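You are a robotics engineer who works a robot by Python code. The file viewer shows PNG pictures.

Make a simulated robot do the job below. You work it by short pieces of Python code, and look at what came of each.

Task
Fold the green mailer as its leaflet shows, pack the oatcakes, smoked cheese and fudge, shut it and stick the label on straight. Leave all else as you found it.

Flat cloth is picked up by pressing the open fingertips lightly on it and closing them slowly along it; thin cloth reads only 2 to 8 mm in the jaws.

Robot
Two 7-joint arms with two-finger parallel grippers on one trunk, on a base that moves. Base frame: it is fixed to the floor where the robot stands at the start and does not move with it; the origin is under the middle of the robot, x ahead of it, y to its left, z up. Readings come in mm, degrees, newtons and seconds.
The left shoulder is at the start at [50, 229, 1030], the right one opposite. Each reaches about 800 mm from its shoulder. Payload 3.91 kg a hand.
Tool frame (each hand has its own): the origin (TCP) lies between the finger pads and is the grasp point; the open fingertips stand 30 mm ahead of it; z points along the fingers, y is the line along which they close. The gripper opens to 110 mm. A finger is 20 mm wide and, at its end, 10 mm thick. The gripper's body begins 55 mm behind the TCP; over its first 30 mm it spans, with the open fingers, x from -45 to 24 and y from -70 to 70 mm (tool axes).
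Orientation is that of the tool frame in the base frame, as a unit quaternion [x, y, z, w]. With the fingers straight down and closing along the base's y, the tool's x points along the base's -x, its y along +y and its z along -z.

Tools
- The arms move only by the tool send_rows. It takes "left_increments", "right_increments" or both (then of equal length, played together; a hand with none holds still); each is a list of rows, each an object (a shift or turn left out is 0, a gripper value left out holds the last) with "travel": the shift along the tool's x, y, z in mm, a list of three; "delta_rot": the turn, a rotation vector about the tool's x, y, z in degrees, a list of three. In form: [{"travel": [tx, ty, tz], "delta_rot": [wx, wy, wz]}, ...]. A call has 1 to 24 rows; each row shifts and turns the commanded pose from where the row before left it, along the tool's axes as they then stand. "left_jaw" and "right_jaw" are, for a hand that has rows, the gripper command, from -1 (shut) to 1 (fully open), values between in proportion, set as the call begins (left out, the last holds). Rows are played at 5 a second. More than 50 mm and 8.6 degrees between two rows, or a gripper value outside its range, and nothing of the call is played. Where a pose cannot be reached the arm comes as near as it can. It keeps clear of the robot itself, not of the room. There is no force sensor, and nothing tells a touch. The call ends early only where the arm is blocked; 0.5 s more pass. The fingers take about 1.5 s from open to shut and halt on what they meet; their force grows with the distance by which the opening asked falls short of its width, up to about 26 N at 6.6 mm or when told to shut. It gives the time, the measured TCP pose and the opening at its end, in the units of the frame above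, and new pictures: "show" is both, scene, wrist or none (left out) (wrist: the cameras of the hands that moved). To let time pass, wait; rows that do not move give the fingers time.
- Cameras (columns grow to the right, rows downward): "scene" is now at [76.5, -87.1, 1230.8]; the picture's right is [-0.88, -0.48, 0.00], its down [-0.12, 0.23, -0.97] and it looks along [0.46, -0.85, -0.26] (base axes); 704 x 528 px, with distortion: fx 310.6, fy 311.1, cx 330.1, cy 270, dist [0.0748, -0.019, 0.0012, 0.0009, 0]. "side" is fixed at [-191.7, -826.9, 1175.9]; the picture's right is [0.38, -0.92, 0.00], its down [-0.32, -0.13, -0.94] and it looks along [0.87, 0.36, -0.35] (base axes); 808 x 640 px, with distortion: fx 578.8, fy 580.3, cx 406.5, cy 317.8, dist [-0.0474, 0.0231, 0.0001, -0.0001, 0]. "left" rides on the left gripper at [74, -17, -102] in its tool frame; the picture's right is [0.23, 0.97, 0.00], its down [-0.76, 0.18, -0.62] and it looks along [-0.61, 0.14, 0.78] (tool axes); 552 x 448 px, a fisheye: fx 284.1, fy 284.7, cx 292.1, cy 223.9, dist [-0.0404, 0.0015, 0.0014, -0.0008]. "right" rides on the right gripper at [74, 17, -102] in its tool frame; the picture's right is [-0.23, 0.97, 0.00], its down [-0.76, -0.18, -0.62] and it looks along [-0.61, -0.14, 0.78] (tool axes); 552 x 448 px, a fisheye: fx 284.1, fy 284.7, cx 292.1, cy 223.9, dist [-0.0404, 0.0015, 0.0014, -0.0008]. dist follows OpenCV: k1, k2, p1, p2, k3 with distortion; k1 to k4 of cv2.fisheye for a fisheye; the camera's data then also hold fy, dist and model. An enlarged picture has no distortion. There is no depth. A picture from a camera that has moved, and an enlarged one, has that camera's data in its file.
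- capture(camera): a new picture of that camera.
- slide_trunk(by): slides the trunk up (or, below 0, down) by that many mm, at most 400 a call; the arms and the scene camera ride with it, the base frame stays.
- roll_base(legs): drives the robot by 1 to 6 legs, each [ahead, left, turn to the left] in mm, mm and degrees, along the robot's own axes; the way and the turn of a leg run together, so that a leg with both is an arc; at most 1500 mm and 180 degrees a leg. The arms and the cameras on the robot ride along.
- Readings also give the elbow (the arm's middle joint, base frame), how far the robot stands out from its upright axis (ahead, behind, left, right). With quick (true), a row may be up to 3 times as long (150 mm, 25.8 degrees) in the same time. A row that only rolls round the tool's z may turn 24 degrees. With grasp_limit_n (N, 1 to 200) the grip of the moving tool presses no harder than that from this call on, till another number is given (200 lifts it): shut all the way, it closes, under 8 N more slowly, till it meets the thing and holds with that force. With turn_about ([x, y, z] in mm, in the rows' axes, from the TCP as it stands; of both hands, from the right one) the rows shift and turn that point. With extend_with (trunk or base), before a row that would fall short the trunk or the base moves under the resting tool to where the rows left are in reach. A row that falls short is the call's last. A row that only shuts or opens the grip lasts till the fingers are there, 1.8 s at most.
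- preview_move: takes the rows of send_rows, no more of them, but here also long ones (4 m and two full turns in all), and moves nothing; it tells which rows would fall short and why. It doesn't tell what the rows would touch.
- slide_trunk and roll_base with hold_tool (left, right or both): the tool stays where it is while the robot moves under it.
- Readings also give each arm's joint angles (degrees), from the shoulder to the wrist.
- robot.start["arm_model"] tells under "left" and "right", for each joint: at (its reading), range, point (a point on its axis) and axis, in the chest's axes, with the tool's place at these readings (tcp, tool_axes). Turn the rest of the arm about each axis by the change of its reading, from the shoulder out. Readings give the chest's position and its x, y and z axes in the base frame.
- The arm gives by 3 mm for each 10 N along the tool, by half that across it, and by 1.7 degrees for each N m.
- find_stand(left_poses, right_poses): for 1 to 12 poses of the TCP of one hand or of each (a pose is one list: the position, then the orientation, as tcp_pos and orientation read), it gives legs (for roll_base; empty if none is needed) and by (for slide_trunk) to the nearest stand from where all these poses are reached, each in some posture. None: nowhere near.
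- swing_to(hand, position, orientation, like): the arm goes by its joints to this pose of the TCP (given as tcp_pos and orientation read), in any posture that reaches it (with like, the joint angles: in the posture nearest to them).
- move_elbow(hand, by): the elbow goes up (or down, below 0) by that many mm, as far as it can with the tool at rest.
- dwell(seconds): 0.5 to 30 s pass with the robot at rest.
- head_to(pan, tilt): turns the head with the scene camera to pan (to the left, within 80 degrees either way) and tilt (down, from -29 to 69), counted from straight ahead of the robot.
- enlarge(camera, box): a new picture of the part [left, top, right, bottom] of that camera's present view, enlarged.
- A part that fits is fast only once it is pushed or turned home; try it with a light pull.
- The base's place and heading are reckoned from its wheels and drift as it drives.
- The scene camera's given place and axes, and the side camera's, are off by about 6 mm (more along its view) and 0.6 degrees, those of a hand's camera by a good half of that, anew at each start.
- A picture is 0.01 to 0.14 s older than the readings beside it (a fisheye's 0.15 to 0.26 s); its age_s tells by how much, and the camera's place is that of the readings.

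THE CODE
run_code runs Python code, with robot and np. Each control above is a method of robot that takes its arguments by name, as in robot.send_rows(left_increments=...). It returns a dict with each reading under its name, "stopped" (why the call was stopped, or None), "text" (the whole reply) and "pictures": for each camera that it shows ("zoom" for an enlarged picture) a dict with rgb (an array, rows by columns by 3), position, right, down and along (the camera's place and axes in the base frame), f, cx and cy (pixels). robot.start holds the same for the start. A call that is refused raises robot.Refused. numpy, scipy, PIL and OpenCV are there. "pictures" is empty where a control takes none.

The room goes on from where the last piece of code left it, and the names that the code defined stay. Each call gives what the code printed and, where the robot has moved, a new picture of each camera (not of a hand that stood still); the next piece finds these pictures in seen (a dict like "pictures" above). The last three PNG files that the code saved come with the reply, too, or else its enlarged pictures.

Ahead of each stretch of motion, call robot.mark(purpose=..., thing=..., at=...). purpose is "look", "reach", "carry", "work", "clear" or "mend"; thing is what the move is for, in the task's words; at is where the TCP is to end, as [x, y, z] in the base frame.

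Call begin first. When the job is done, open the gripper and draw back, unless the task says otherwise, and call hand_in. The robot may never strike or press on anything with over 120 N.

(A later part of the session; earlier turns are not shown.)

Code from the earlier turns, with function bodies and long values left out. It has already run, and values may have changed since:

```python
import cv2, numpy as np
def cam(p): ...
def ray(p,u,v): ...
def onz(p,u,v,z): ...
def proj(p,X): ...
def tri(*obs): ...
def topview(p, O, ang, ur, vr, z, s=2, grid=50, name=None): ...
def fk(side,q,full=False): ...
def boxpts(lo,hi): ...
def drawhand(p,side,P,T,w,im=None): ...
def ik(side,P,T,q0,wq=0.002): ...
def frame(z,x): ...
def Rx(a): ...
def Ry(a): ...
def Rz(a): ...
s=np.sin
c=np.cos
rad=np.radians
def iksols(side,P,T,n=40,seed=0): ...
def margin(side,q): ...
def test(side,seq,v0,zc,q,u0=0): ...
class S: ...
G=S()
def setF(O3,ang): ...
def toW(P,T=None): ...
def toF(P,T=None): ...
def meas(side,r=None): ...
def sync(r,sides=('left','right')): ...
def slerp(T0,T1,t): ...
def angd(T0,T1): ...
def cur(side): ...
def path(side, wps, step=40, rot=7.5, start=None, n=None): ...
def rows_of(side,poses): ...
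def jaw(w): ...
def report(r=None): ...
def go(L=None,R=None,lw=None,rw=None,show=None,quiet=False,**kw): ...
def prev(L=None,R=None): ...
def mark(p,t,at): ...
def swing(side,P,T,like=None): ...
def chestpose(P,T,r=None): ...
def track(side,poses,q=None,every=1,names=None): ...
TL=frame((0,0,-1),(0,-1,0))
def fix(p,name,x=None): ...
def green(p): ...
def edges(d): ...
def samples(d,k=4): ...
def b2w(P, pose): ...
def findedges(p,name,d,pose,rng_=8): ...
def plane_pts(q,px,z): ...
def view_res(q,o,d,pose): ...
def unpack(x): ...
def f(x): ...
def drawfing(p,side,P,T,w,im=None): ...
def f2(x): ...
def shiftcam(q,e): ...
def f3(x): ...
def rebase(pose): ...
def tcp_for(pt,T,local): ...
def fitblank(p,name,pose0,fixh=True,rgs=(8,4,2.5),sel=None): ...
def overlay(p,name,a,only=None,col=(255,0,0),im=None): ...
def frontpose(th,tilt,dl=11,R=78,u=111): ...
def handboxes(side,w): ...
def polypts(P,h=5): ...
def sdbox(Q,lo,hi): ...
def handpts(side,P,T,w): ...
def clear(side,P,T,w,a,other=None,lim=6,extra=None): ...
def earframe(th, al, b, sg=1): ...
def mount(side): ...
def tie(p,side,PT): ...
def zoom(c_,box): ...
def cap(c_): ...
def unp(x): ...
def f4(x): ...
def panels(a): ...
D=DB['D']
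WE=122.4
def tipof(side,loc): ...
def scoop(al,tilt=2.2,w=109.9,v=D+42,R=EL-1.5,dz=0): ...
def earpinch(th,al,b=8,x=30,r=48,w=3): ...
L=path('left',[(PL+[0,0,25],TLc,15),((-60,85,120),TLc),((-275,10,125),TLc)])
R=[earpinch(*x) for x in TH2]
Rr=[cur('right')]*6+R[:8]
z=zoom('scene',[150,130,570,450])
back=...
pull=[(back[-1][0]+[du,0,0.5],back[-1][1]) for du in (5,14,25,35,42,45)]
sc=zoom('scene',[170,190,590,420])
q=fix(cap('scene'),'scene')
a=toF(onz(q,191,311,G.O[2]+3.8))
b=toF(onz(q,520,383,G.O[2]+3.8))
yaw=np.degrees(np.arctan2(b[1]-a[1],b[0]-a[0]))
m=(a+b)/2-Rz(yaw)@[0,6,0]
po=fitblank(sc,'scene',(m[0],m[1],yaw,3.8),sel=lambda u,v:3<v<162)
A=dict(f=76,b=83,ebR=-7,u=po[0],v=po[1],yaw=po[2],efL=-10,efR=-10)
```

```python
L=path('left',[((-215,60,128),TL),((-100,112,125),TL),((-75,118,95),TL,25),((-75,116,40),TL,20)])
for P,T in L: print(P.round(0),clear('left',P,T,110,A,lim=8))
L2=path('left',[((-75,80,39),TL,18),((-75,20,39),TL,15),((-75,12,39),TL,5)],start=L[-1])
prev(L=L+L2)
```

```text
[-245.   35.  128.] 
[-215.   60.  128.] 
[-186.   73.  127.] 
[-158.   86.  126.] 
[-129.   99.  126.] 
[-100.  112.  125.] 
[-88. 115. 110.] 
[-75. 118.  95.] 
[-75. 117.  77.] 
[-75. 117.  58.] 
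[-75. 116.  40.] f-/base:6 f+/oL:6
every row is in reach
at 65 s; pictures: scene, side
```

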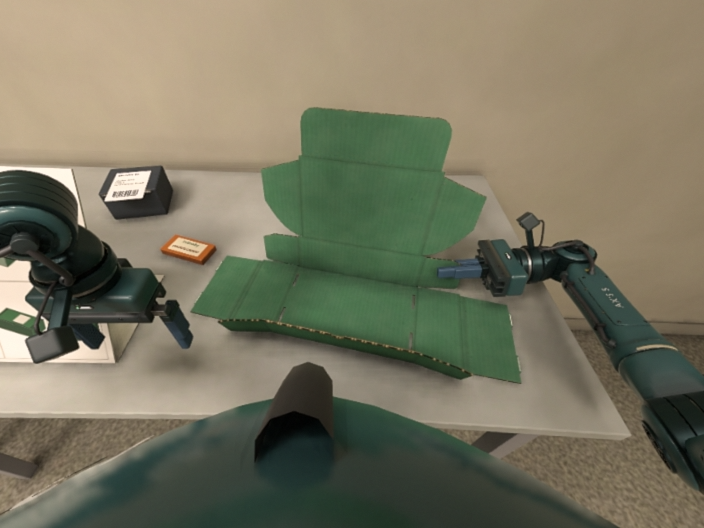

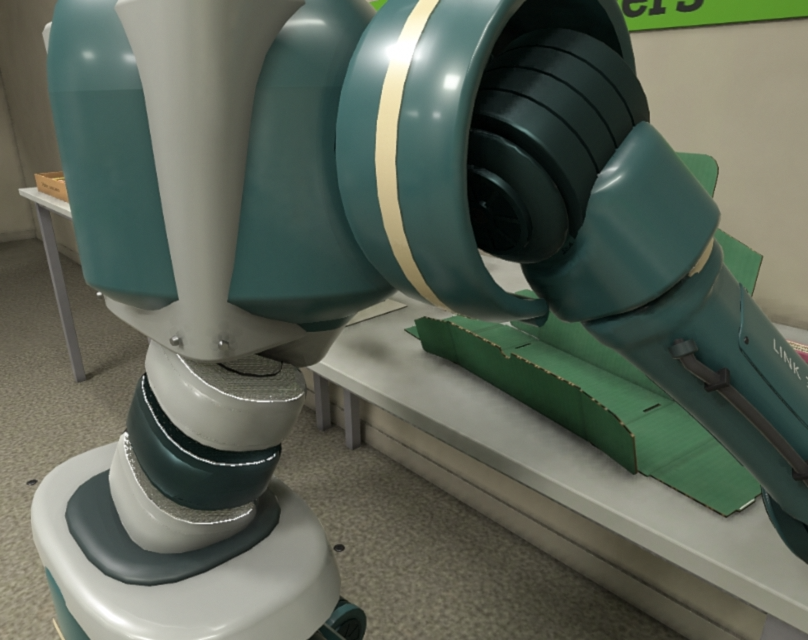

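```python
mark('mend','green mailer (turn it square again)',(-75,12,39))
L3=path('left',[((-75,70,41),TL,25),((-75,82,37),TL,10),((-75,82,29),TL,4)],start=L2[-1])
r=go(L=L+L2,quiet=True)
mark('work','green mailer base panel (hold down)',(-75,82,29))
r=go(L=L3)
sc=zoom('scene',[170,190,590,420]); po=fitblank(sc,'scene',(45,0,0,3.8),sel=lambda u,v:3<v<162,rgs=(10,6,4,2.5))
A=dict(f=76,b=83,ebR=6,u=po[0],v=po[1],yaw=po[2],efL=-10,efR=-10)
overlay(zoom('scene',[150,90,570,410]),'scene',A).save('b.png')
```

```text
left  P[-76.   81.4  34.3] dev[-1.  -0.6  5.3] rot[ 0.   0.  -0.2] w=109.7 q=[  73.   25.  -92.  101. -107.   84. -101.] el=[-364.    6.  263.]
right P[226.5 163.9  55.1] dev[-0.3 -0.6 -0.2] rot[-0.2 -0.4 -0. ] w=2.1 q=[ 32.  32. -18.  55. -62.  92. -90.] el=[ 360. -144.  131.]
t 71.2 stopped None chest [ -35.2 -332.4  348.2]
scene 20 [34.9 -2.3 -1.   3.8] 0.57
at 71 s; pictures: scene, left, side, b.png
```

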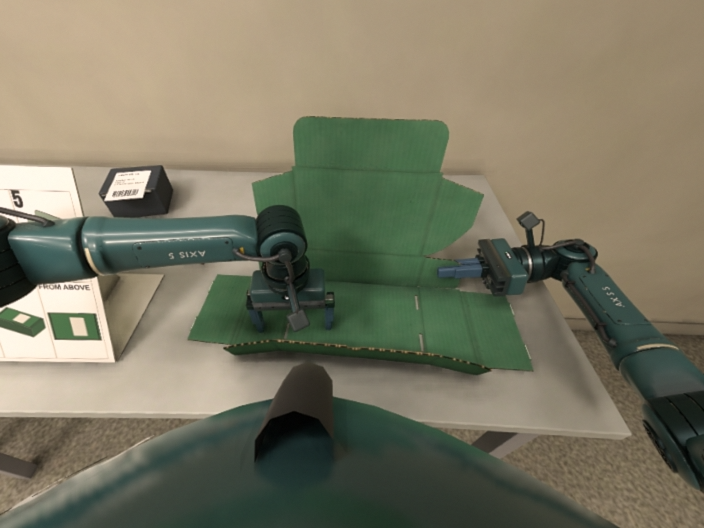

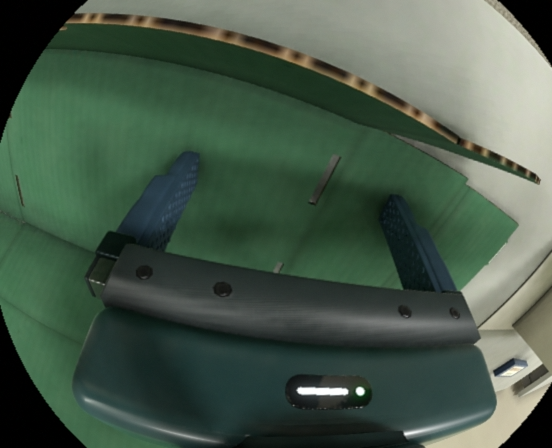

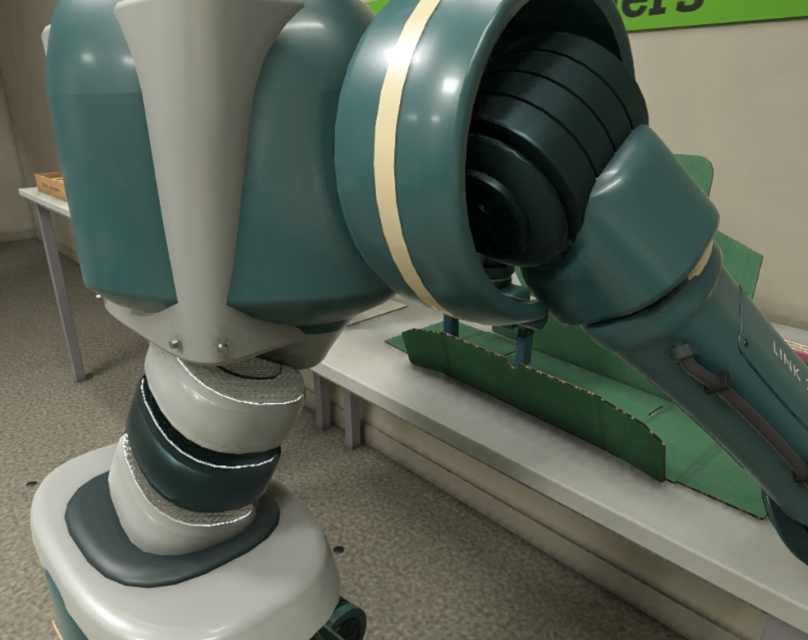

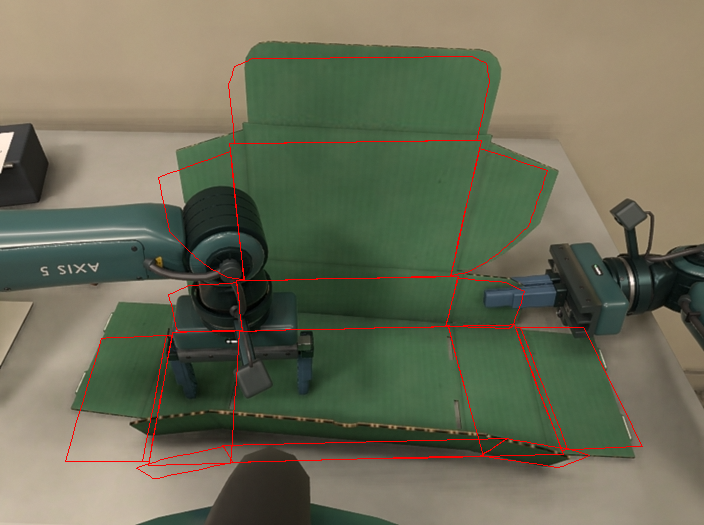

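```python
q=fix(cap('scene'),'scene')
a=toF(onz(q,187.5,339.5,G.O[2]+3.8)); b=toF(onz(q,532,371,G.O[2]+3.8)); print(a,b)
yaw=np.degrees(np.arctan2(b[1]-a[1],b[0]-a[0])); m=(a+b)/2-Rz(yaw)@[0,6,0]
po=fitblank(sc,'scene',(m[0],m[1],yaw,3.8),sel=lambda u,v:3<v<162)
rebase(po); report()
A=dict(f=76,b=83,ebR=-2,efL=-10,efR=-10)
overlay(zoom('scene',[150,90,570,410]),'scene',A).save('b.png')
overlay(zoom('side',[370,280,808,530]),'side',A).save('a.png')
```

```text
[-261.24   67.16    3.8 ] [306.6  -13.38   3.8 ]
scene 70 [21.9 20.7 -8.1  3.8] 0.44
left  P[-105.4   46.3   34.3] dev[-0.9 -0.8  5.3] rot[ 0.   0.  -0.2] w=109.7 q=[  73.   25.  -92.  101. -107.   84. -101.] el=[-380.  -68.  263.]
right P[182.5 170.4  55.1] dev[-0.2 -0.6 -0.2] rot[-0.1 -0.4 -0. ] w=2.1 q=[ 32.  32. -18.  55. -62.  92. -90.] el=[ 358. -116.  131.]
t 71.2 stopped None chest [  -7.  -357.7  348.2]
at 71 s; pictures: b.png, a.png
```

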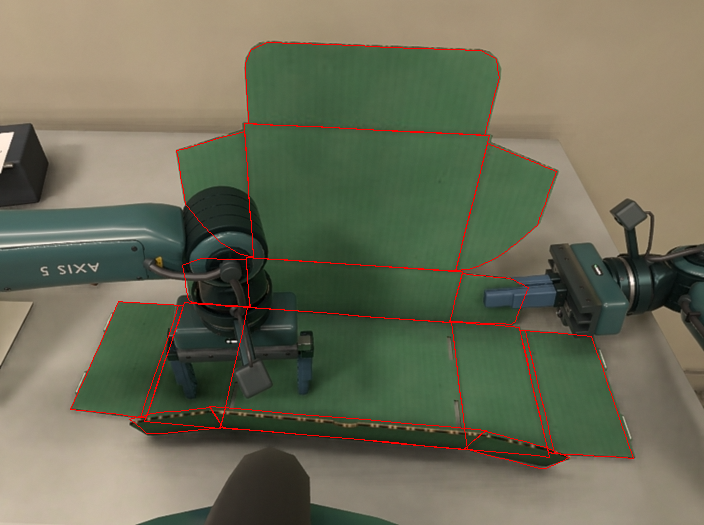

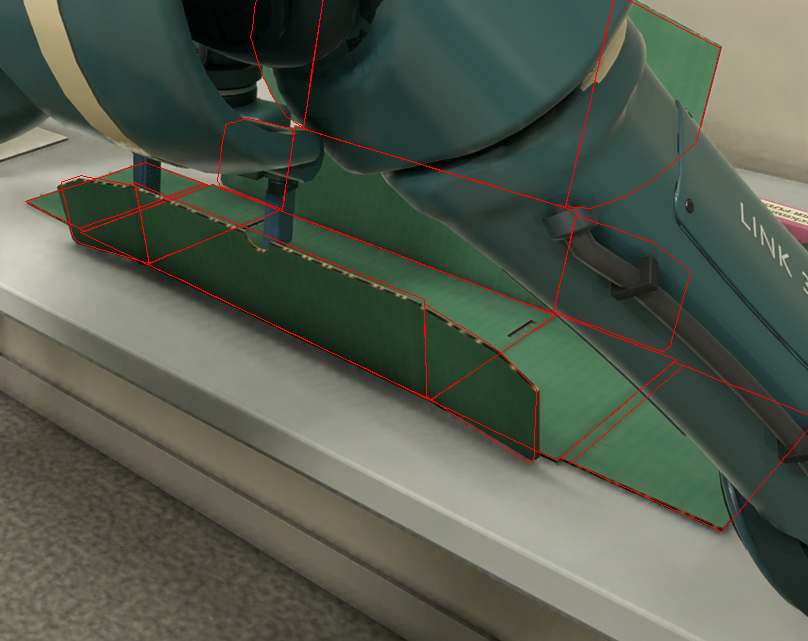

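```python
def Ttool(out=0,lean=0,yaw=0,sg=1):
    # camera toward the robot; hand leans outward (to side sg) by out and toward the robot by lean
    return Ry(sg*out)@Rx(lean)@Rz(sg*yaw)@frame((0,0,-1),(0,-1,0))
def earpush(al,back,sg,out=0,lean=0,yaw=0,x=56,h=16,extra=0):
    a=rad(al); off=1.5+10*(abs(s(a))+abs(c(a)))+extra; sv=-1 if back else 1; v0=D+4 if back else -3.5
    p=np.array([WE+x*c(a)+off*s(a),v0+sv*(x*s(a)-off*c(a)),h]); p[0]*=sg
    T=Ttool(out,lean,yaw,sg); return tcp_for(p,T,(0,0,30)),T
P0,T0=cur('right')
out1=(P0-T0[:,2]*62+[0,6,0],T0)
EB=[(-22,42,0,-20,62,24),(0,42,0,-20,60,22),(20,41,0,-18,58,21),(40,37,0,-14,56,20),(60,30,0,-10,56,19),(80,23,2,-6,56,18),(100,16,4,-3,56,17),(120,9,6,0,56,16),(138,3,8,0,56,16),(152,0,8,0,56,16),(162,0,8,0,56,16)]
eb=[earpush(al,True,1,o_,l_,y_,x_,h_) for al,o_,l_,y_,x_,h_ in EB]
mid=(np.array([250,195,62.]),slerp(T0,eb[0][1],0.55))
Ra=path('right',[out1,mid,eb[0]])
Lp=('left',*cur('left'),110)
for P,T in Ra: print(P.round(0),clear('right',P,T,20,dict(f=75,b=72,ebR=-8),Lp,lim=8))
for e,(P,T) in zip(EB,eb): print(e[0],P.round(0),clear('right',P,T,0,dict(f=75,b=76,ebR=max(e[0],-8)),Lp,lim=9))
track('right',Ra+path('right',eb,start=Ra[-1]),every=3)
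```

```text
[213. 176.  60.] f+/ebR:-5
[244. 180.  65.] 
[245. 182.  64.] 
[246. 184.  64.] 
[247. 187.  64.] 
[247. 189.  63.] 
[248. 191.  63.] 
[249. 193.  62.] 
[250. 195.  62.] 
[241. 197.  59.] f+/ebR:7
[232. 198.  57.] f+/ebR:2
[222. 200.  54.] f+/ebR:3 f-/ebR:2
[213. 202.  52.] f+/ebR:3 f-/ebR:-2 F+/ebR:7
[204. 203.  49.] f+/ebR:4 f-/ebR:1 F+/ebR:3 F-/ebR:7
[195. 205.  46.] f+/ebR:6 f-/ebR:2 F+/ebR:3 F-/ebR:1 rail/dR:6
-22 [195. 205.  46.] f+/ebR:8 f-/ebR:5 F+/ebR:4 F-/ebR:4 rail/dR:8
0 [202. 180.  44.] f+/ebR:-5 f-/ebR:-6 F+/ebR:-7 F-/ebR:0
20 [201. 162.  44.] f+/ebR:2 f-/ebR:3 F+/ebR:2 F-/ebR:4
40 [193. 144.  44.] f+/ebR:1 f-/ebR:6 F+/ebR:6 f-/oR:9
60 [179. 127.  45.] f+/ebR:1 f-/ebR:8 F+/ebR:7
80 [157. 114.  46.] f+/ebR:0 F+/ebR:7
100 [134. 109.  46.] f+/ebR:1 F+/ebR:7
120 [112. 109.  45.] f+/ebR:0 f-/ebR:8 F+/ebR:5
138 [ 93. 115.  46.] f+/ebR:0 f-/ebR:6 F+/ebR:5
152 [ 80. 125.  46.] f+/ebR:0 f-/ebR:4 F+/ebR:7
162 [ 73. 133.  46.] f+/ebR:-1 f-/ebR:3 F+/ebR:8
0 0.0 [ 34.  34. -18.  50. -62.  96. -92.] margin 19
3 0.0 [  42.   35.  -21.   41.  -67.  102. -106.] margin 13
6 0.0 [  45.   36.  -24.   43.  -74.  102. -121.] margin 13
9 0.0 [  45.   37.  -27.   50.  -80.   98. -133.] margin 17
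12 0.0 [  43.   38.  -29.   61.  -87.   90. -141.] margin 25
15 0.0 [  42.   38.  -31.   68.  -92.   85. -146.] margin 26
18 0.0 [  32.   46.  -30.   88.  -94.   82. -141.] margin 31
21 0.0 [  33.   46.  -35.   99. -104.   84. -134.] margin 31
24 0.0 [  37.   42.  -43.  105. -117.   89. -127.] margin 26
27 0.0 [  45.   32.  -53.  104. -130.   99. -121.] margin 16
29 0.0 [  49.   27.  -56.   97. -132.  100. -122.] margin 15
at 71 s; pictures: none, as the robot has not moved
```

```python
mid=(np.array([255,205,66.]),slerp(T0,eb[0][1],0.45))
mark('clear','green mailer right back ear',mid[0])
R=[(P0,T0),(P0+[3,4,0],T0)]+path('right',[(P0-T0[:,2]*62+[0,8,0],T0,22),mid],start=(P0+[3,4,0],T0))
r=go(R=R,rw=30)
z=zoom('scene',[150,90,570,410]); im=overlay(z,'scene',dict(f=75,b=70,ebR=-8,efL=-10,efR=-10)); im.save('b.png')
```

```text
left  P[-105.3   46.3   34.3] dev[-0.8 -0.7  5.3] rot[ 0.   0.  -0.2] w=109.8 q=[  73.   25.  -92.  101. -107.   84. -101.] el=[-379.  -65.  262.]
right P[255.9 204.8  65.8] dev[ 0.9 -0.2 -0.2] rot[-0.5 -0.1 -0.1] w=30.3 q=[  52.   34.  -28.   34.  -76.  104. -128.] el=[363. -57. 203.]
t 74.9 stopped None chest [  -7.  -357.9  348. ]
at 75 s; pictures: scene, right, side, b.png
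```

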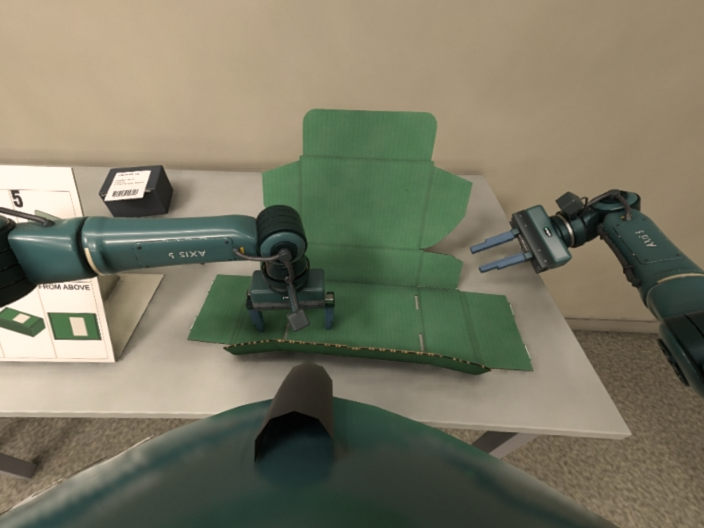

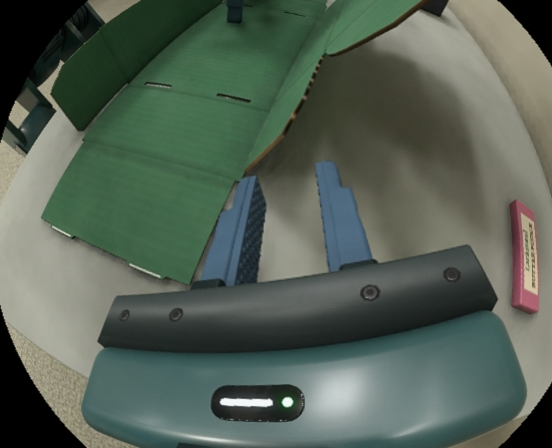

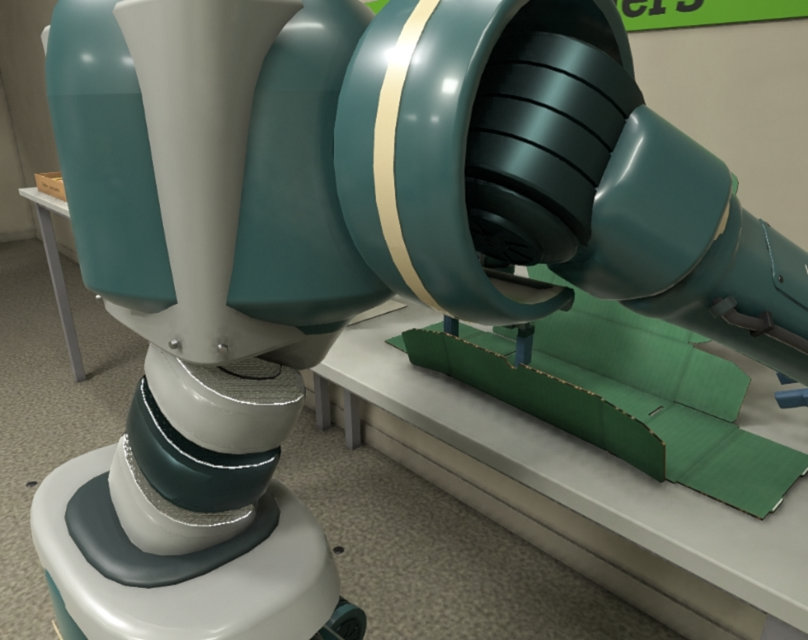

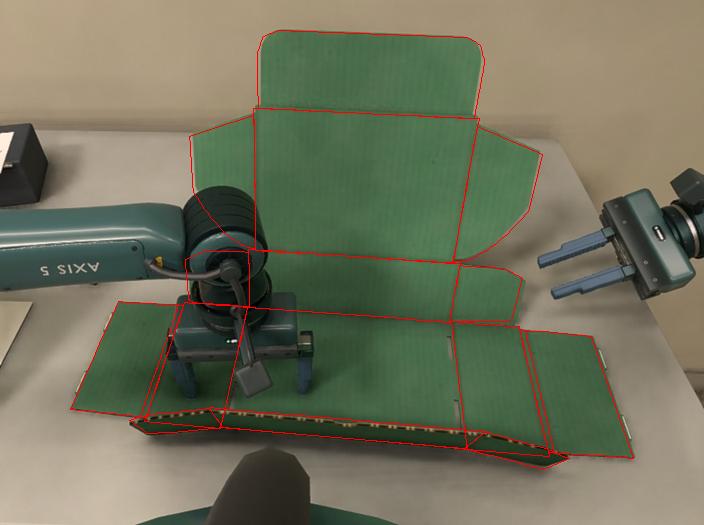

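```python
st=earpush(-32,True,1,44,0,-20,68,24)
Ra=path('right',[(st[0]+[28,3,10],slerp(mid[1],st[1],.6)),st])
for P,T in Ra: print(P.round(0),clear('right',P,T,10,dict(f=75,b=68,ebR=-8),Lp,lim=8))
EB[0]=(-18,44,0,-20,64,24); EB[1]=(0,44,0,-20,62,22)
eb=[earpush(al,True,1,o_,l_,y_,x_,h_) for al,o_,l_,y_,x_,h_ in EB]
Rb=path('right',eb,start=st,rot=8.4)
print(len(Ra),len(Rb)); prev(R=Ra+Rb)
```

```text
[246. 209.  63.] 
[238. 213.  61.] 
[229. 216.  58.] 
[221. 220.  56.] 
[211. 219.  52.] 
[202. 218.  49.] 
[193. 217.  46.] F-/ebR:7 rail/dR:5
7 11
every row is in reach
at 75 s; pictures: scene, side
```

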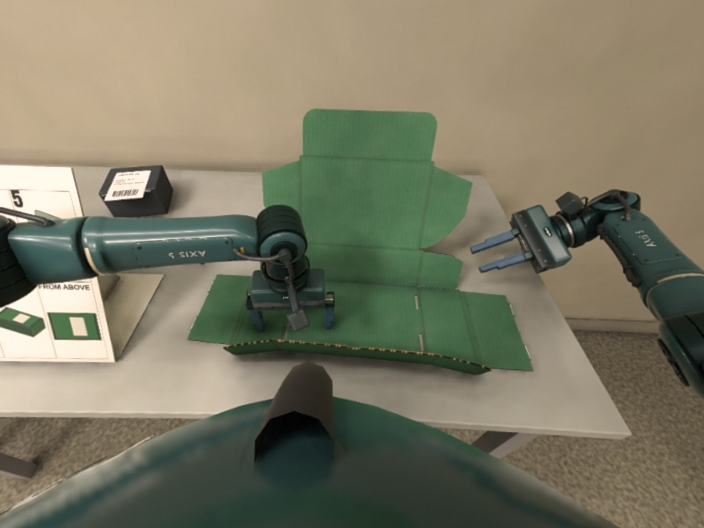

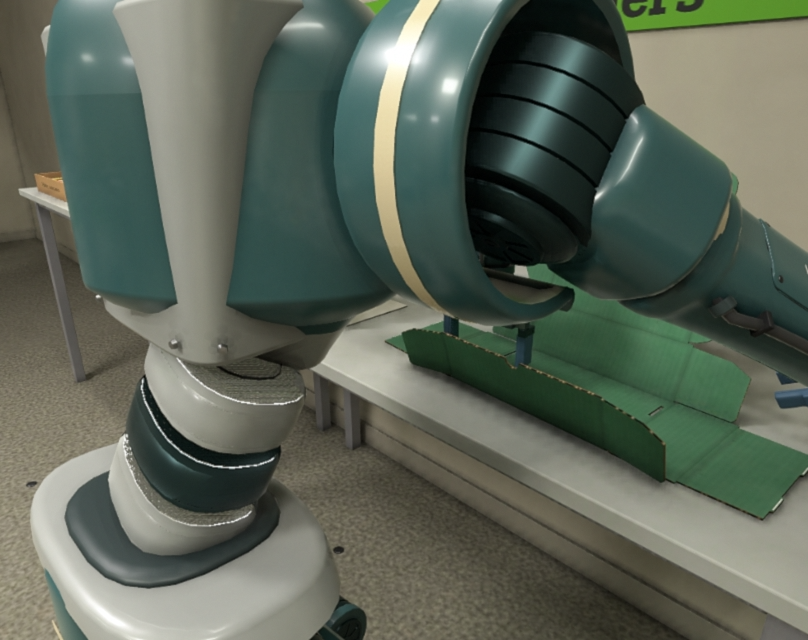

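```python
mark('work','green mailer right back ear',Rb[-1][0])
r=go(R=Ra+Rb,rw=0)
z=zoom('scene',[330,200,520,345]); overlay(z,'scene',dict(f=75,b=68,ebR=160,efL=-10,efR=-10)).save('b.png')
z=cap('right'); overlay(z,'right',dict(f=75,b=68,ebR=160,efL=-10,efR=-10),only=['ebR','back']).resize((828,672)).save('a.png')
```

```text
left  P[-105.2   46.4   34.3] dev[-0.7 -0.7  5.3] rot[ 0.1  0.  -0.2] w=109.8 q=[  73.   25.  -93.  100. -107.   83. -101.] el=[-381.  -67.  268.]
right P[ 73.8 130.6  45.9] dev[ 0.3 -2.8  0.2] rot[-0.  -0.3 -0.1] w=0.0 q=[  50.   27.  -57.   97. -132.  100. -121.] el=[321. -54. 174.]
t 79.0 stopped None chest [  -6.3 -358.8  351.3]
at 79 s; pictures: scene, right, side, b.png, a.png
```

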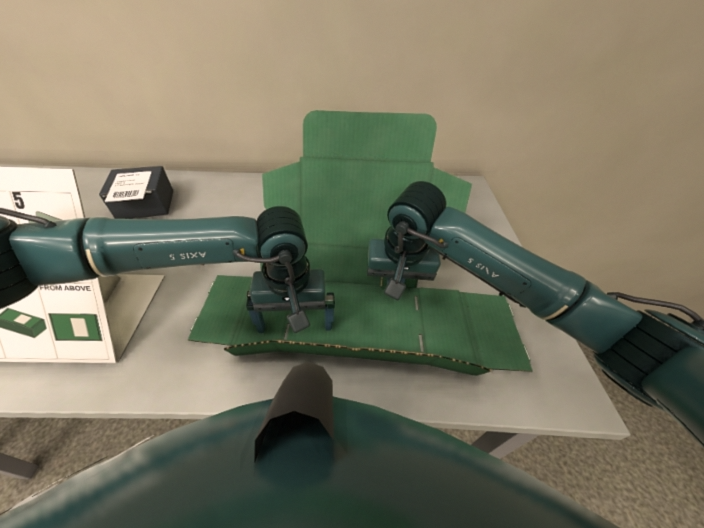

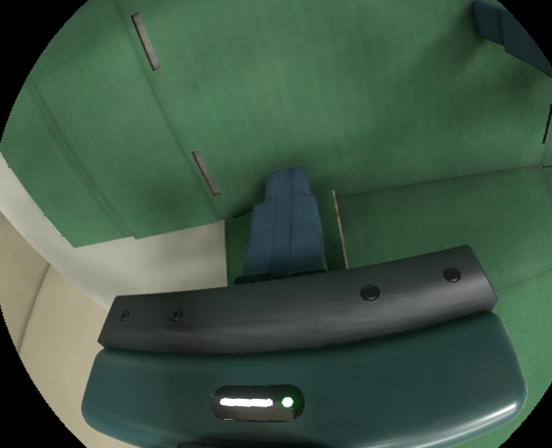

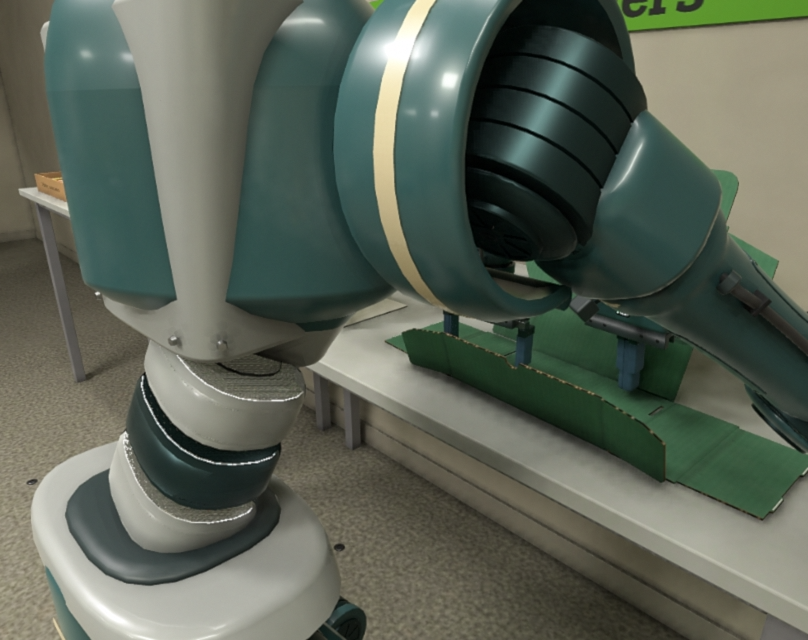

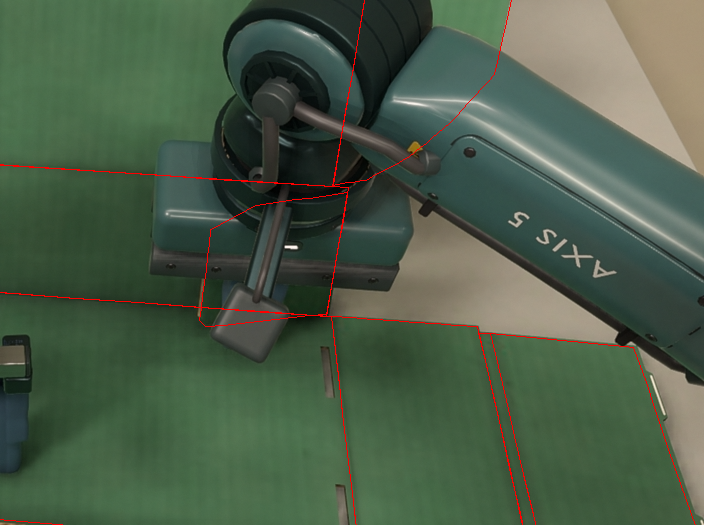

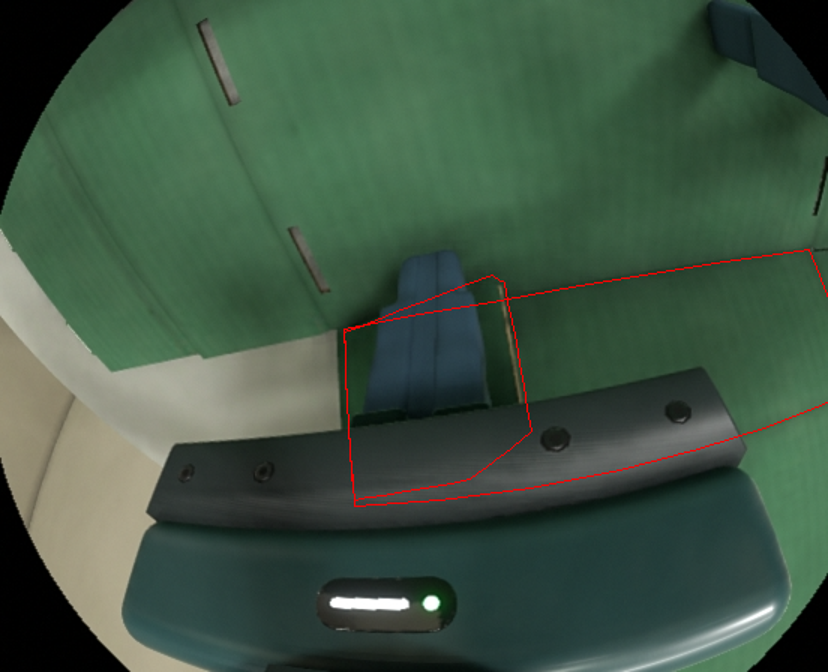

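```python
ret=[earpush(al,True,1,o_,l_,0,56,17) for al,o_,l_ in ((150,0,8),(130,2,7),(108,6,5),(86,10,3),(66,14,0))]
stf=earpush(-38,False,1,20,0,0,70,18)
Tm=Ttool(18,0)
Rc=ret+path('right',[(tcp_for((212,55,19),Tm,(0,0,30)),Tm),(tcp_for((222,-5,19),Tm,(0,0,30)),Tm),(tcp_for((216,-48,18),Tm,(0,0,30)),stf[1]),stf],start=ret[-1])
A=dict(f=75,b=68,ebR=80,efL=-10,efR=-10,ebL=-10)
for P,T in Rc[4:]: print(P.round(0),clear('right',P,T,0,A,Lp,lim=8))
EF=[(-18,20,62),(2,19,58),(22,17,56),(42,14,56),(62,11,56),(82,8,56),(102,4,56),(122,1,56),(139,0,56),(152,0,56),(161,0,56)]
ef=[earpush(al,False,1,o_,0,0,x_,16) for al,o_,x_ in EF]
for e,(P,T) in zip(EF,ef): print(e[0],P.round(0),clear('right',P,T,0,dict(A,efR=max(-10,e[0])),Lp,lim=6))
track('right',Rc+ef,every=3)
prev(R=Rc+ef)
```

```text
[166. 123.  46.] 
[184. 100.  47.] 
[203.  78.  47.] 
[221.  55.  48.] 
[226.  25.  48.] 
[231.  -5.  48.] 
[228. -26.  47.] 
[225. -48.  47.] 
[202. -53.  46.] 
[178. -59.  46.] 
-18 [187. -36.  44.] f+/efR:2 f-/efR:1 F+/efR:-5 F-/efR:-5
2 [191. -13.  44.] f+/efR:-6 f-/efR:-5 F+/efR:-8 F-/efR:-8
22 [189.   4.  45.] f+/efR:-3 f-/efR:1 F+/efR:-7 F-/efR:-2
42 [182.  22.  45.] f+/efR:-0 F+/efR:-3 F-/efR:6
62 [168.  39.  45.] f+/efR:1 F+/efR:-1
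82 [147.  50.  46.] f+/efR:1 F+/efR:-0
102 [126.  54.  46.] f+/efR:-0 F+/efR:-1
122 [106.  52.  46.] f+/efR:-1 F+/efR:1
139 [90. 45. 46.] f+/efR:-1 f-/efR:6 F+/efR:2
152 [80. 36. 46.] f+/efR:0 f-/efR:4 F+/efR:4
161 [74. 28. 46.] f+/efR:-0 f-/efR:3 F+/efR:5
0 0.0 [  48.   29.  -57.  100. -132.  100. -120.] margin 15
3 0.0 [  41.   41.  -47.  104. -119.   93. -129.] margin 22
6 0.0 [  32.   54.  -39.  109. -107.   86. -136.] margin 29
9 0.0 [  16.   72.  -34.  125. -101.   73. -133.] margin 19
12 0.0 [  11.   75.  -36.  135. -106.   67. -125.] margin 9
15 0.0 [  19.   66.  -38.  128. -107.   76. -126.] margin 16
18 0.0 [  33.   52.  -45.  118. -114.   91. -124.] margin 24
21 0.0 [  43.   36.  -55.  112. -123.  104. -115.] margin 11
24 0.0 [  43.   31.  -58.  114. -126.  107. -109.] margin 8
every row is in reach
at 79 s; pictures: scene, side
```

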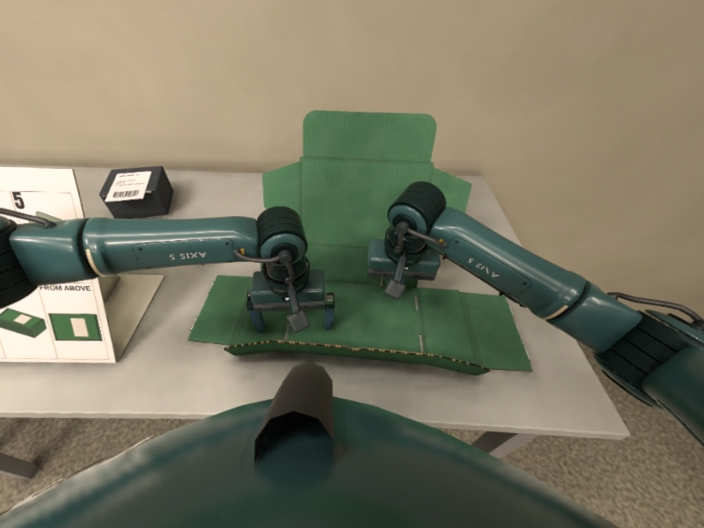

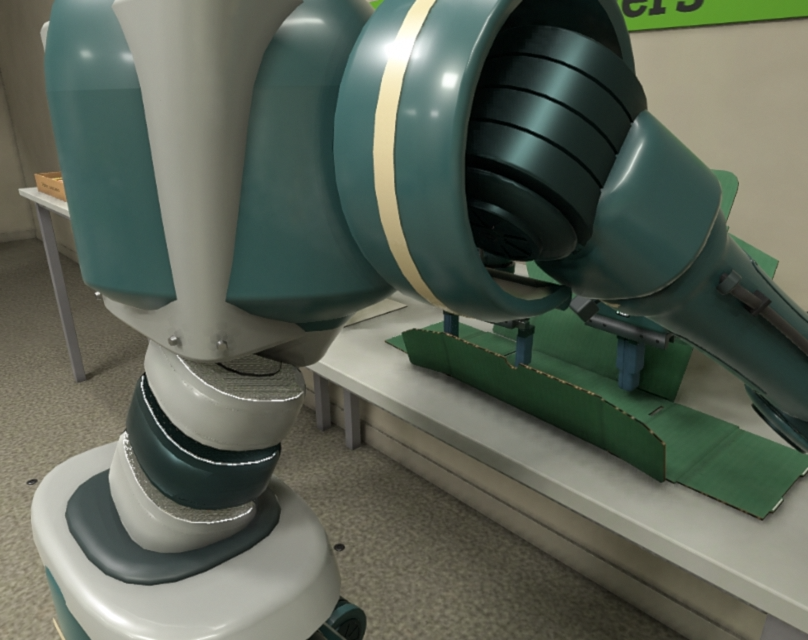

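```python
mark('reach','green mailer right front ear',Rc[-1][0])
r=go(R=Rc)
z=zoom('scene',[330,200,520,345]); im=overlay(z,'scene',dict(f=75,b=68,ebR=80,efL=-10,efR=-10)); im.save('b.png')
```

```text
left  P[-105.2   46.4   34.3] dev[-0.7 -0.7  5.3] rot[ 0.   0.  -0.2] w=109.8 q=[  73.   25.  -93.  100. -107.   83. -101.] el=[-381.  -67.  268.]
right P[177.6 -60.5  46.3] dev[-0.7 -1.6  0.1] rot[ 0.  -0.  -0.1] w=0.0 q=[  11.   69.  -35.  137. -110.   73. -121.] el=[ 494. -220.  233.]
t 82.3 stopped None chest [  -6.4 -358.7  351.3]
at 82 s; pictures: scene, right, side, b.png
```

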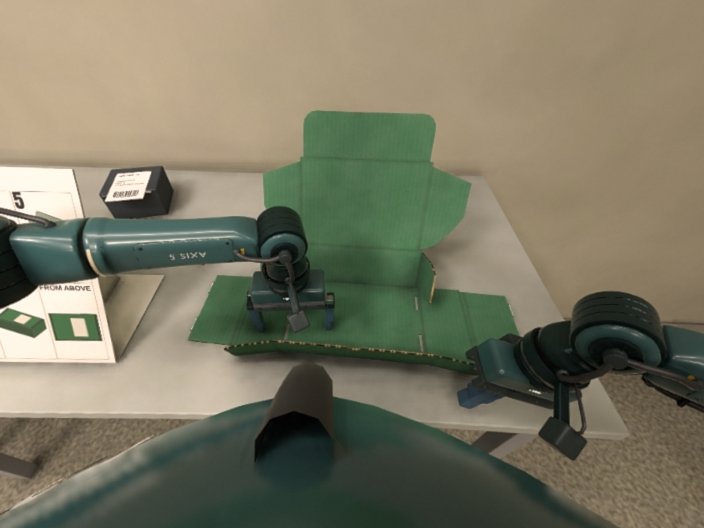

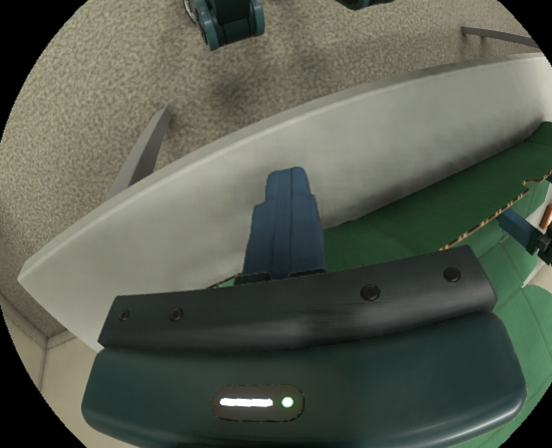

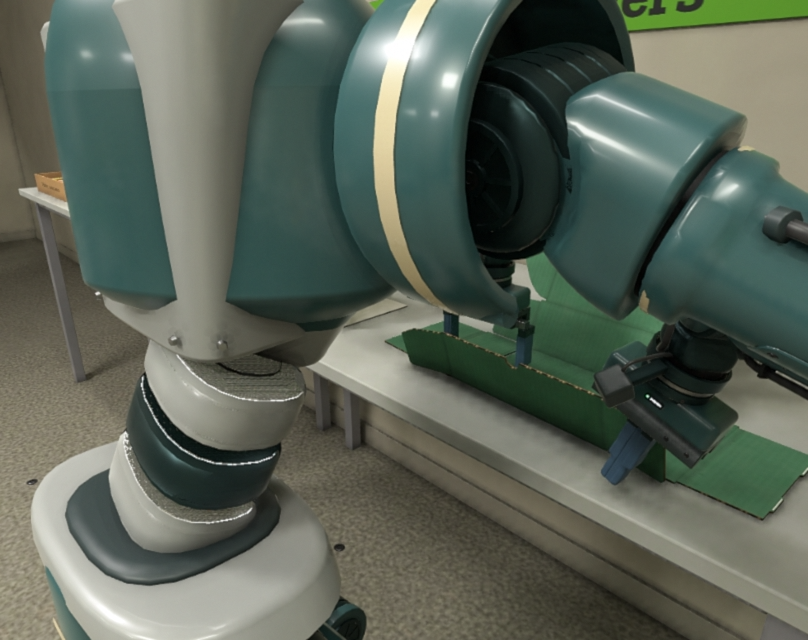

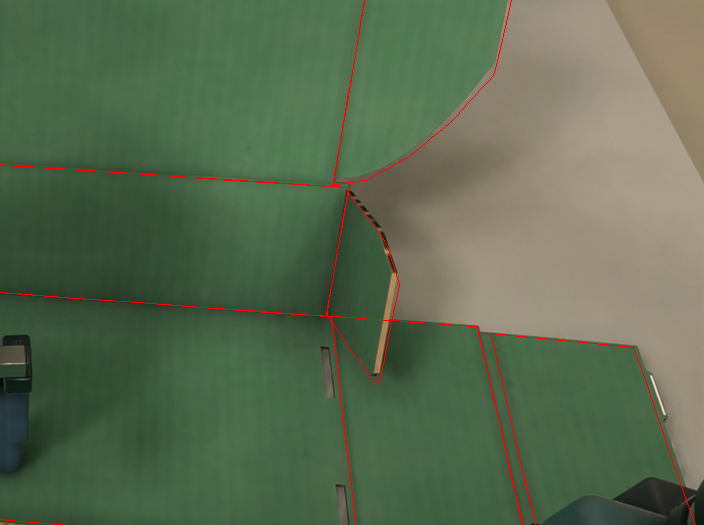

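```python
ef[-1]=earpush(163,False,1,0,0,0,56,16)
mark('work','green mailer right front ear',ef[-1][0])
r=go(R=ef)
def earhold(th,sg=1,x=56,r=1.5):
    Rr=Rx(th-90); tip=np.array([0,D,2.3])+Rr@np.array([sg*WE,-x,r]); T=Rr@Ttool()
    return tcp_for(tip,T,(0,0,30)),T
ret=[earpush(al,False,1,0,0,0,56,h_) for al,h_ in ((150,17),(130,19),(108,24),(88,36),(74,62))]
up=earhold(72,r=92); up=(up[0]+[8,0,0],up[1])
Rd=ret+path('right',[(tcp_for((150,70,98),Ttool(),(0,0,30)),Ttool()),up],start=ret[-1])
A=dict(f=75,b=66.5,ebR=81,efL=-10,efR=82,ebL=-10)
for P,T in Rd[4:]: print(P.round(0),clear('right',P,T,10,A,Lp,lim=8))
mark('reach','green mailer right back ear (to hold the box)',up[0])
r=go(R=Rd[:6],quiet=True)
z=zoom('scene',[330,230,520,400]); im=overlay(z,'scene',A); im.save('b.png')
```

```text
left  P[-105.1   46.6   34.3] dev[-0.6 -0.5  5.3] rot[ 0.1  0.  -0.1] w=109.8 q=[  73.   25.  -93.  100. -107.   83. -101.] el=[-381.  -67.  268.]
right P[72.4 26.3 46.5] dev[-0.6  0.1  0.5] rot[ 0.2 -0.1 -0.1] w=0.0 q=[  49.   34.  -65.  115. -121.  102. -104.] el=[355. -65. 183.]
t 84.9 stopped None chest [  -6.3 -358.7  351.1]
[151.  47.  92.] f+/efR:2 F+/efR:6
[151.  58. 110.] f+/efR:1
[150.  70. 128.] 
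[143.  96. 131.] 
[137. 122. 133.] 
[130. 149. 136.]
at 86 s; pictures: scene, right, side, b.png
```

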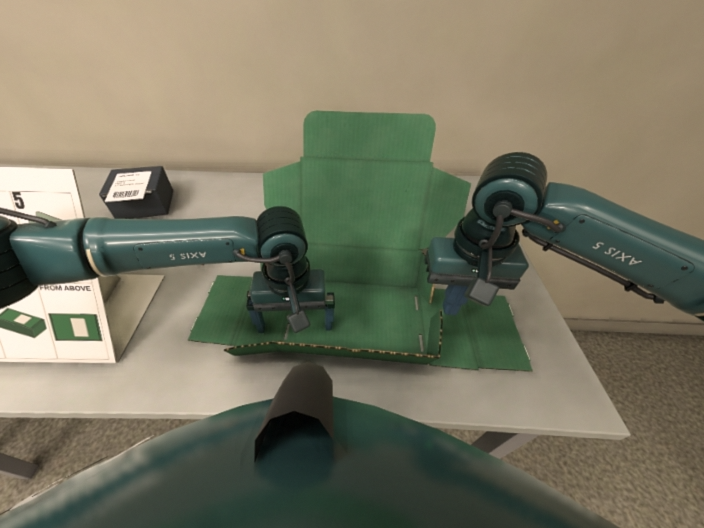

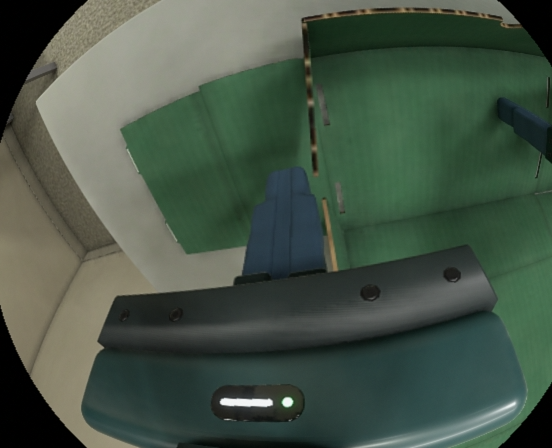

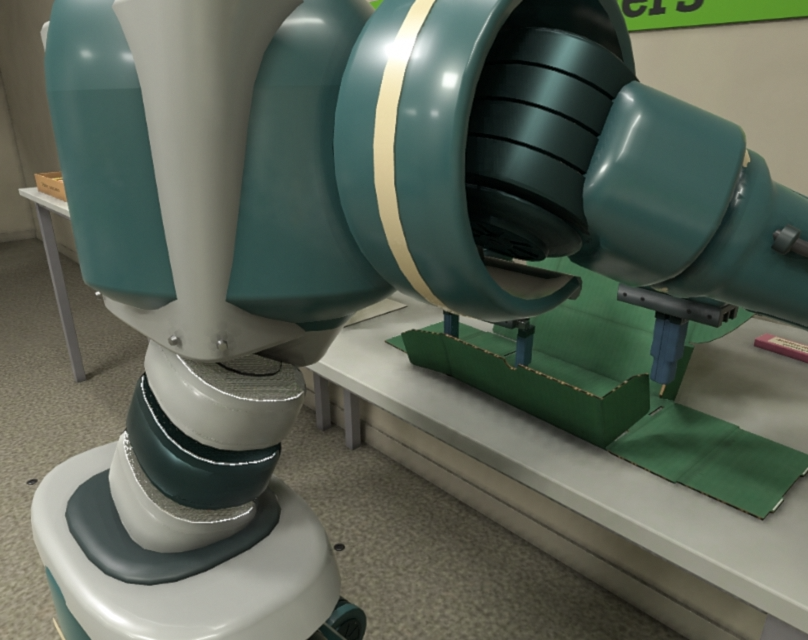

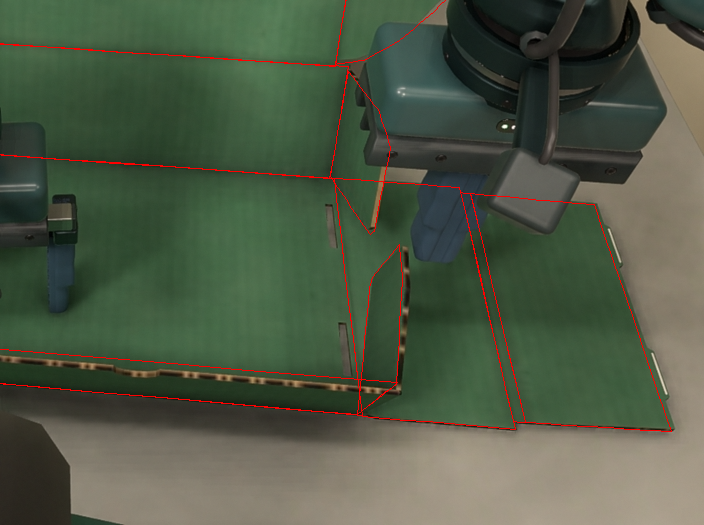

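```python
A.update(f=72,efR=81)
g0=earhold(66.5,r=2.0)
def sh(p,d): return (p[0]+np.array(d,float),p[1])
Re=path('right',[(tcp_for((146,82,104),Ttool(),(0,0,30)),Ttool(0,-5)),sh(earhold(70,r=90),(7,0,0)),sh(earhold(66.5,r=55),(7,0,0)),sh(g0,(5,0,0))],step=30)
for P,T in Re: print(P.round(0),clear('right',P,T,40,A,Lp,lim=6))
prev(R=Re)
```

```text
[148.  70. 122.] 
[146.  82. 134.] 
[140. 106. 134.] 
[135. 129. 134.] 
[129. 153. 134.] 
[129. 150. 118.] 
[129. 147. 103.] 
[128. 136.  78.] 
[127. 126.  54.] 
every row is in reach
at 86 s; pictures: scene, side
```

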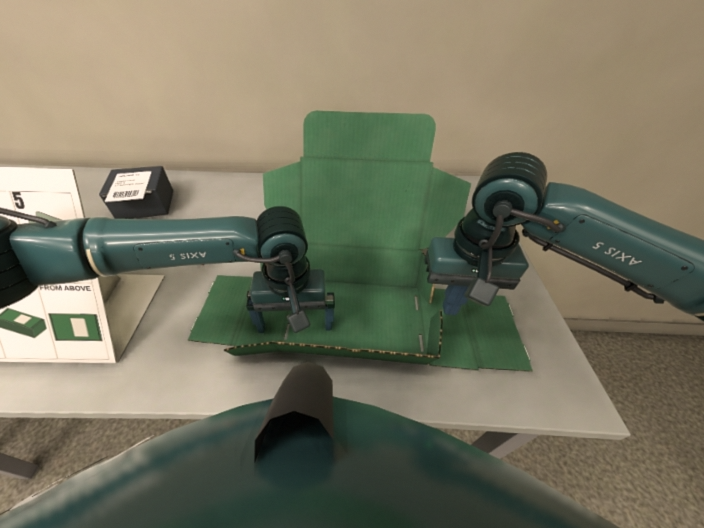

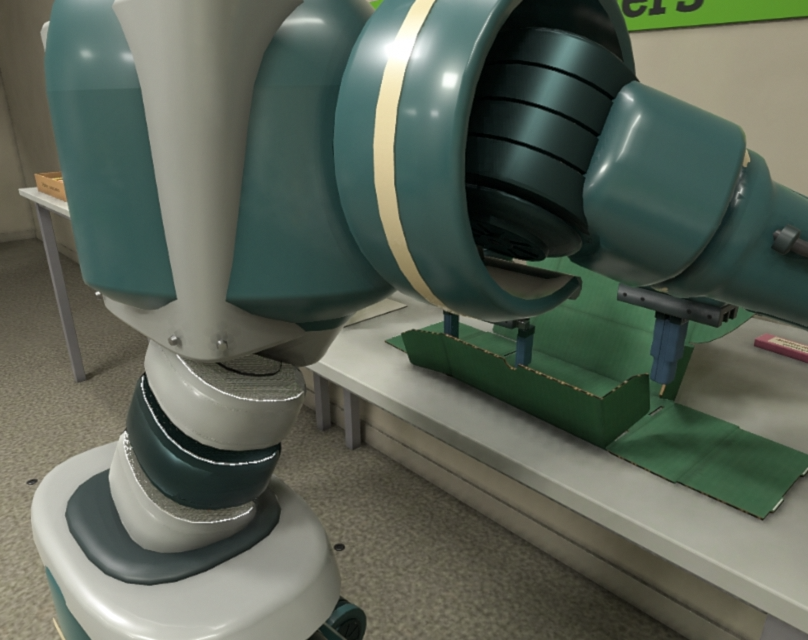

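```python
g0=earhold(66.5,r=-0.5); Re[-1]=sh(g0,(4,0,0))
mark('reach','green mailer right back ear (to hold the box)',g0[0])
r=go(R=Re,rw=40,quiet=True)
r=go(R=[sh(g0,(3,0,0)),sh(g0,(1.5,0,0)),g0,g0],rw=0)
R=[earhold(t_,r=-0.5) for t_ in (72,78,83,86.5,88)]; R+=[sh(R[-1],(0,0,-2)),sh(R[-1],(0,0,-4.5))]
mark('work','green mailer back wall (hold upright)',R[-1][0])
r=go(R=R)
A.update(b=88,ebR=90)
z=zoom('scene',[150,90,570,410]); overlay(z,'scene',A).save('b.png')
```

```text
left  P[-104.8   46.4   34.7] dev[-0.3 -0.7  5.7] rot[ 0.1  0.  -0.2] w=109.7 q=[  73.   25.  -93.  100. -107.   83. -101.] el=[-381.  -67.  268.]
right P[123.6 124.3  51.9] dev[ 1.2 -0.4  0.2] rot[ 0.1 -0.2 -0.3] w=2.4 q=[  74.   31.  -86.   74.  -84.   97. -131.] el=[334. -12. 273.]
t 90.3 stopped None chest [  -6.1 -358.9  350.9]
left  P[-104.7   46.5   34.7] dev[-0.2 -0.6  5.7] rot[ 0.1  0.  -0.1] w=109.7 q=[  73.   25.  -93.  100. -107.   83. -101.] el=[-381.  -67.  268.]
right P[123.9 109.2  34.6] dev[ 1.5 -0.1  5.4] rot[-0.4  0.  -0.4] w=2.4 q=[  72.   40.  -89.   97. -103.   82. -117.] el=[380. -34. 271.]
t 91.9 stopped None chest [  -6.1 -359.2  351. ]
at 92 s; pictures: scene, right, side, b.png
```

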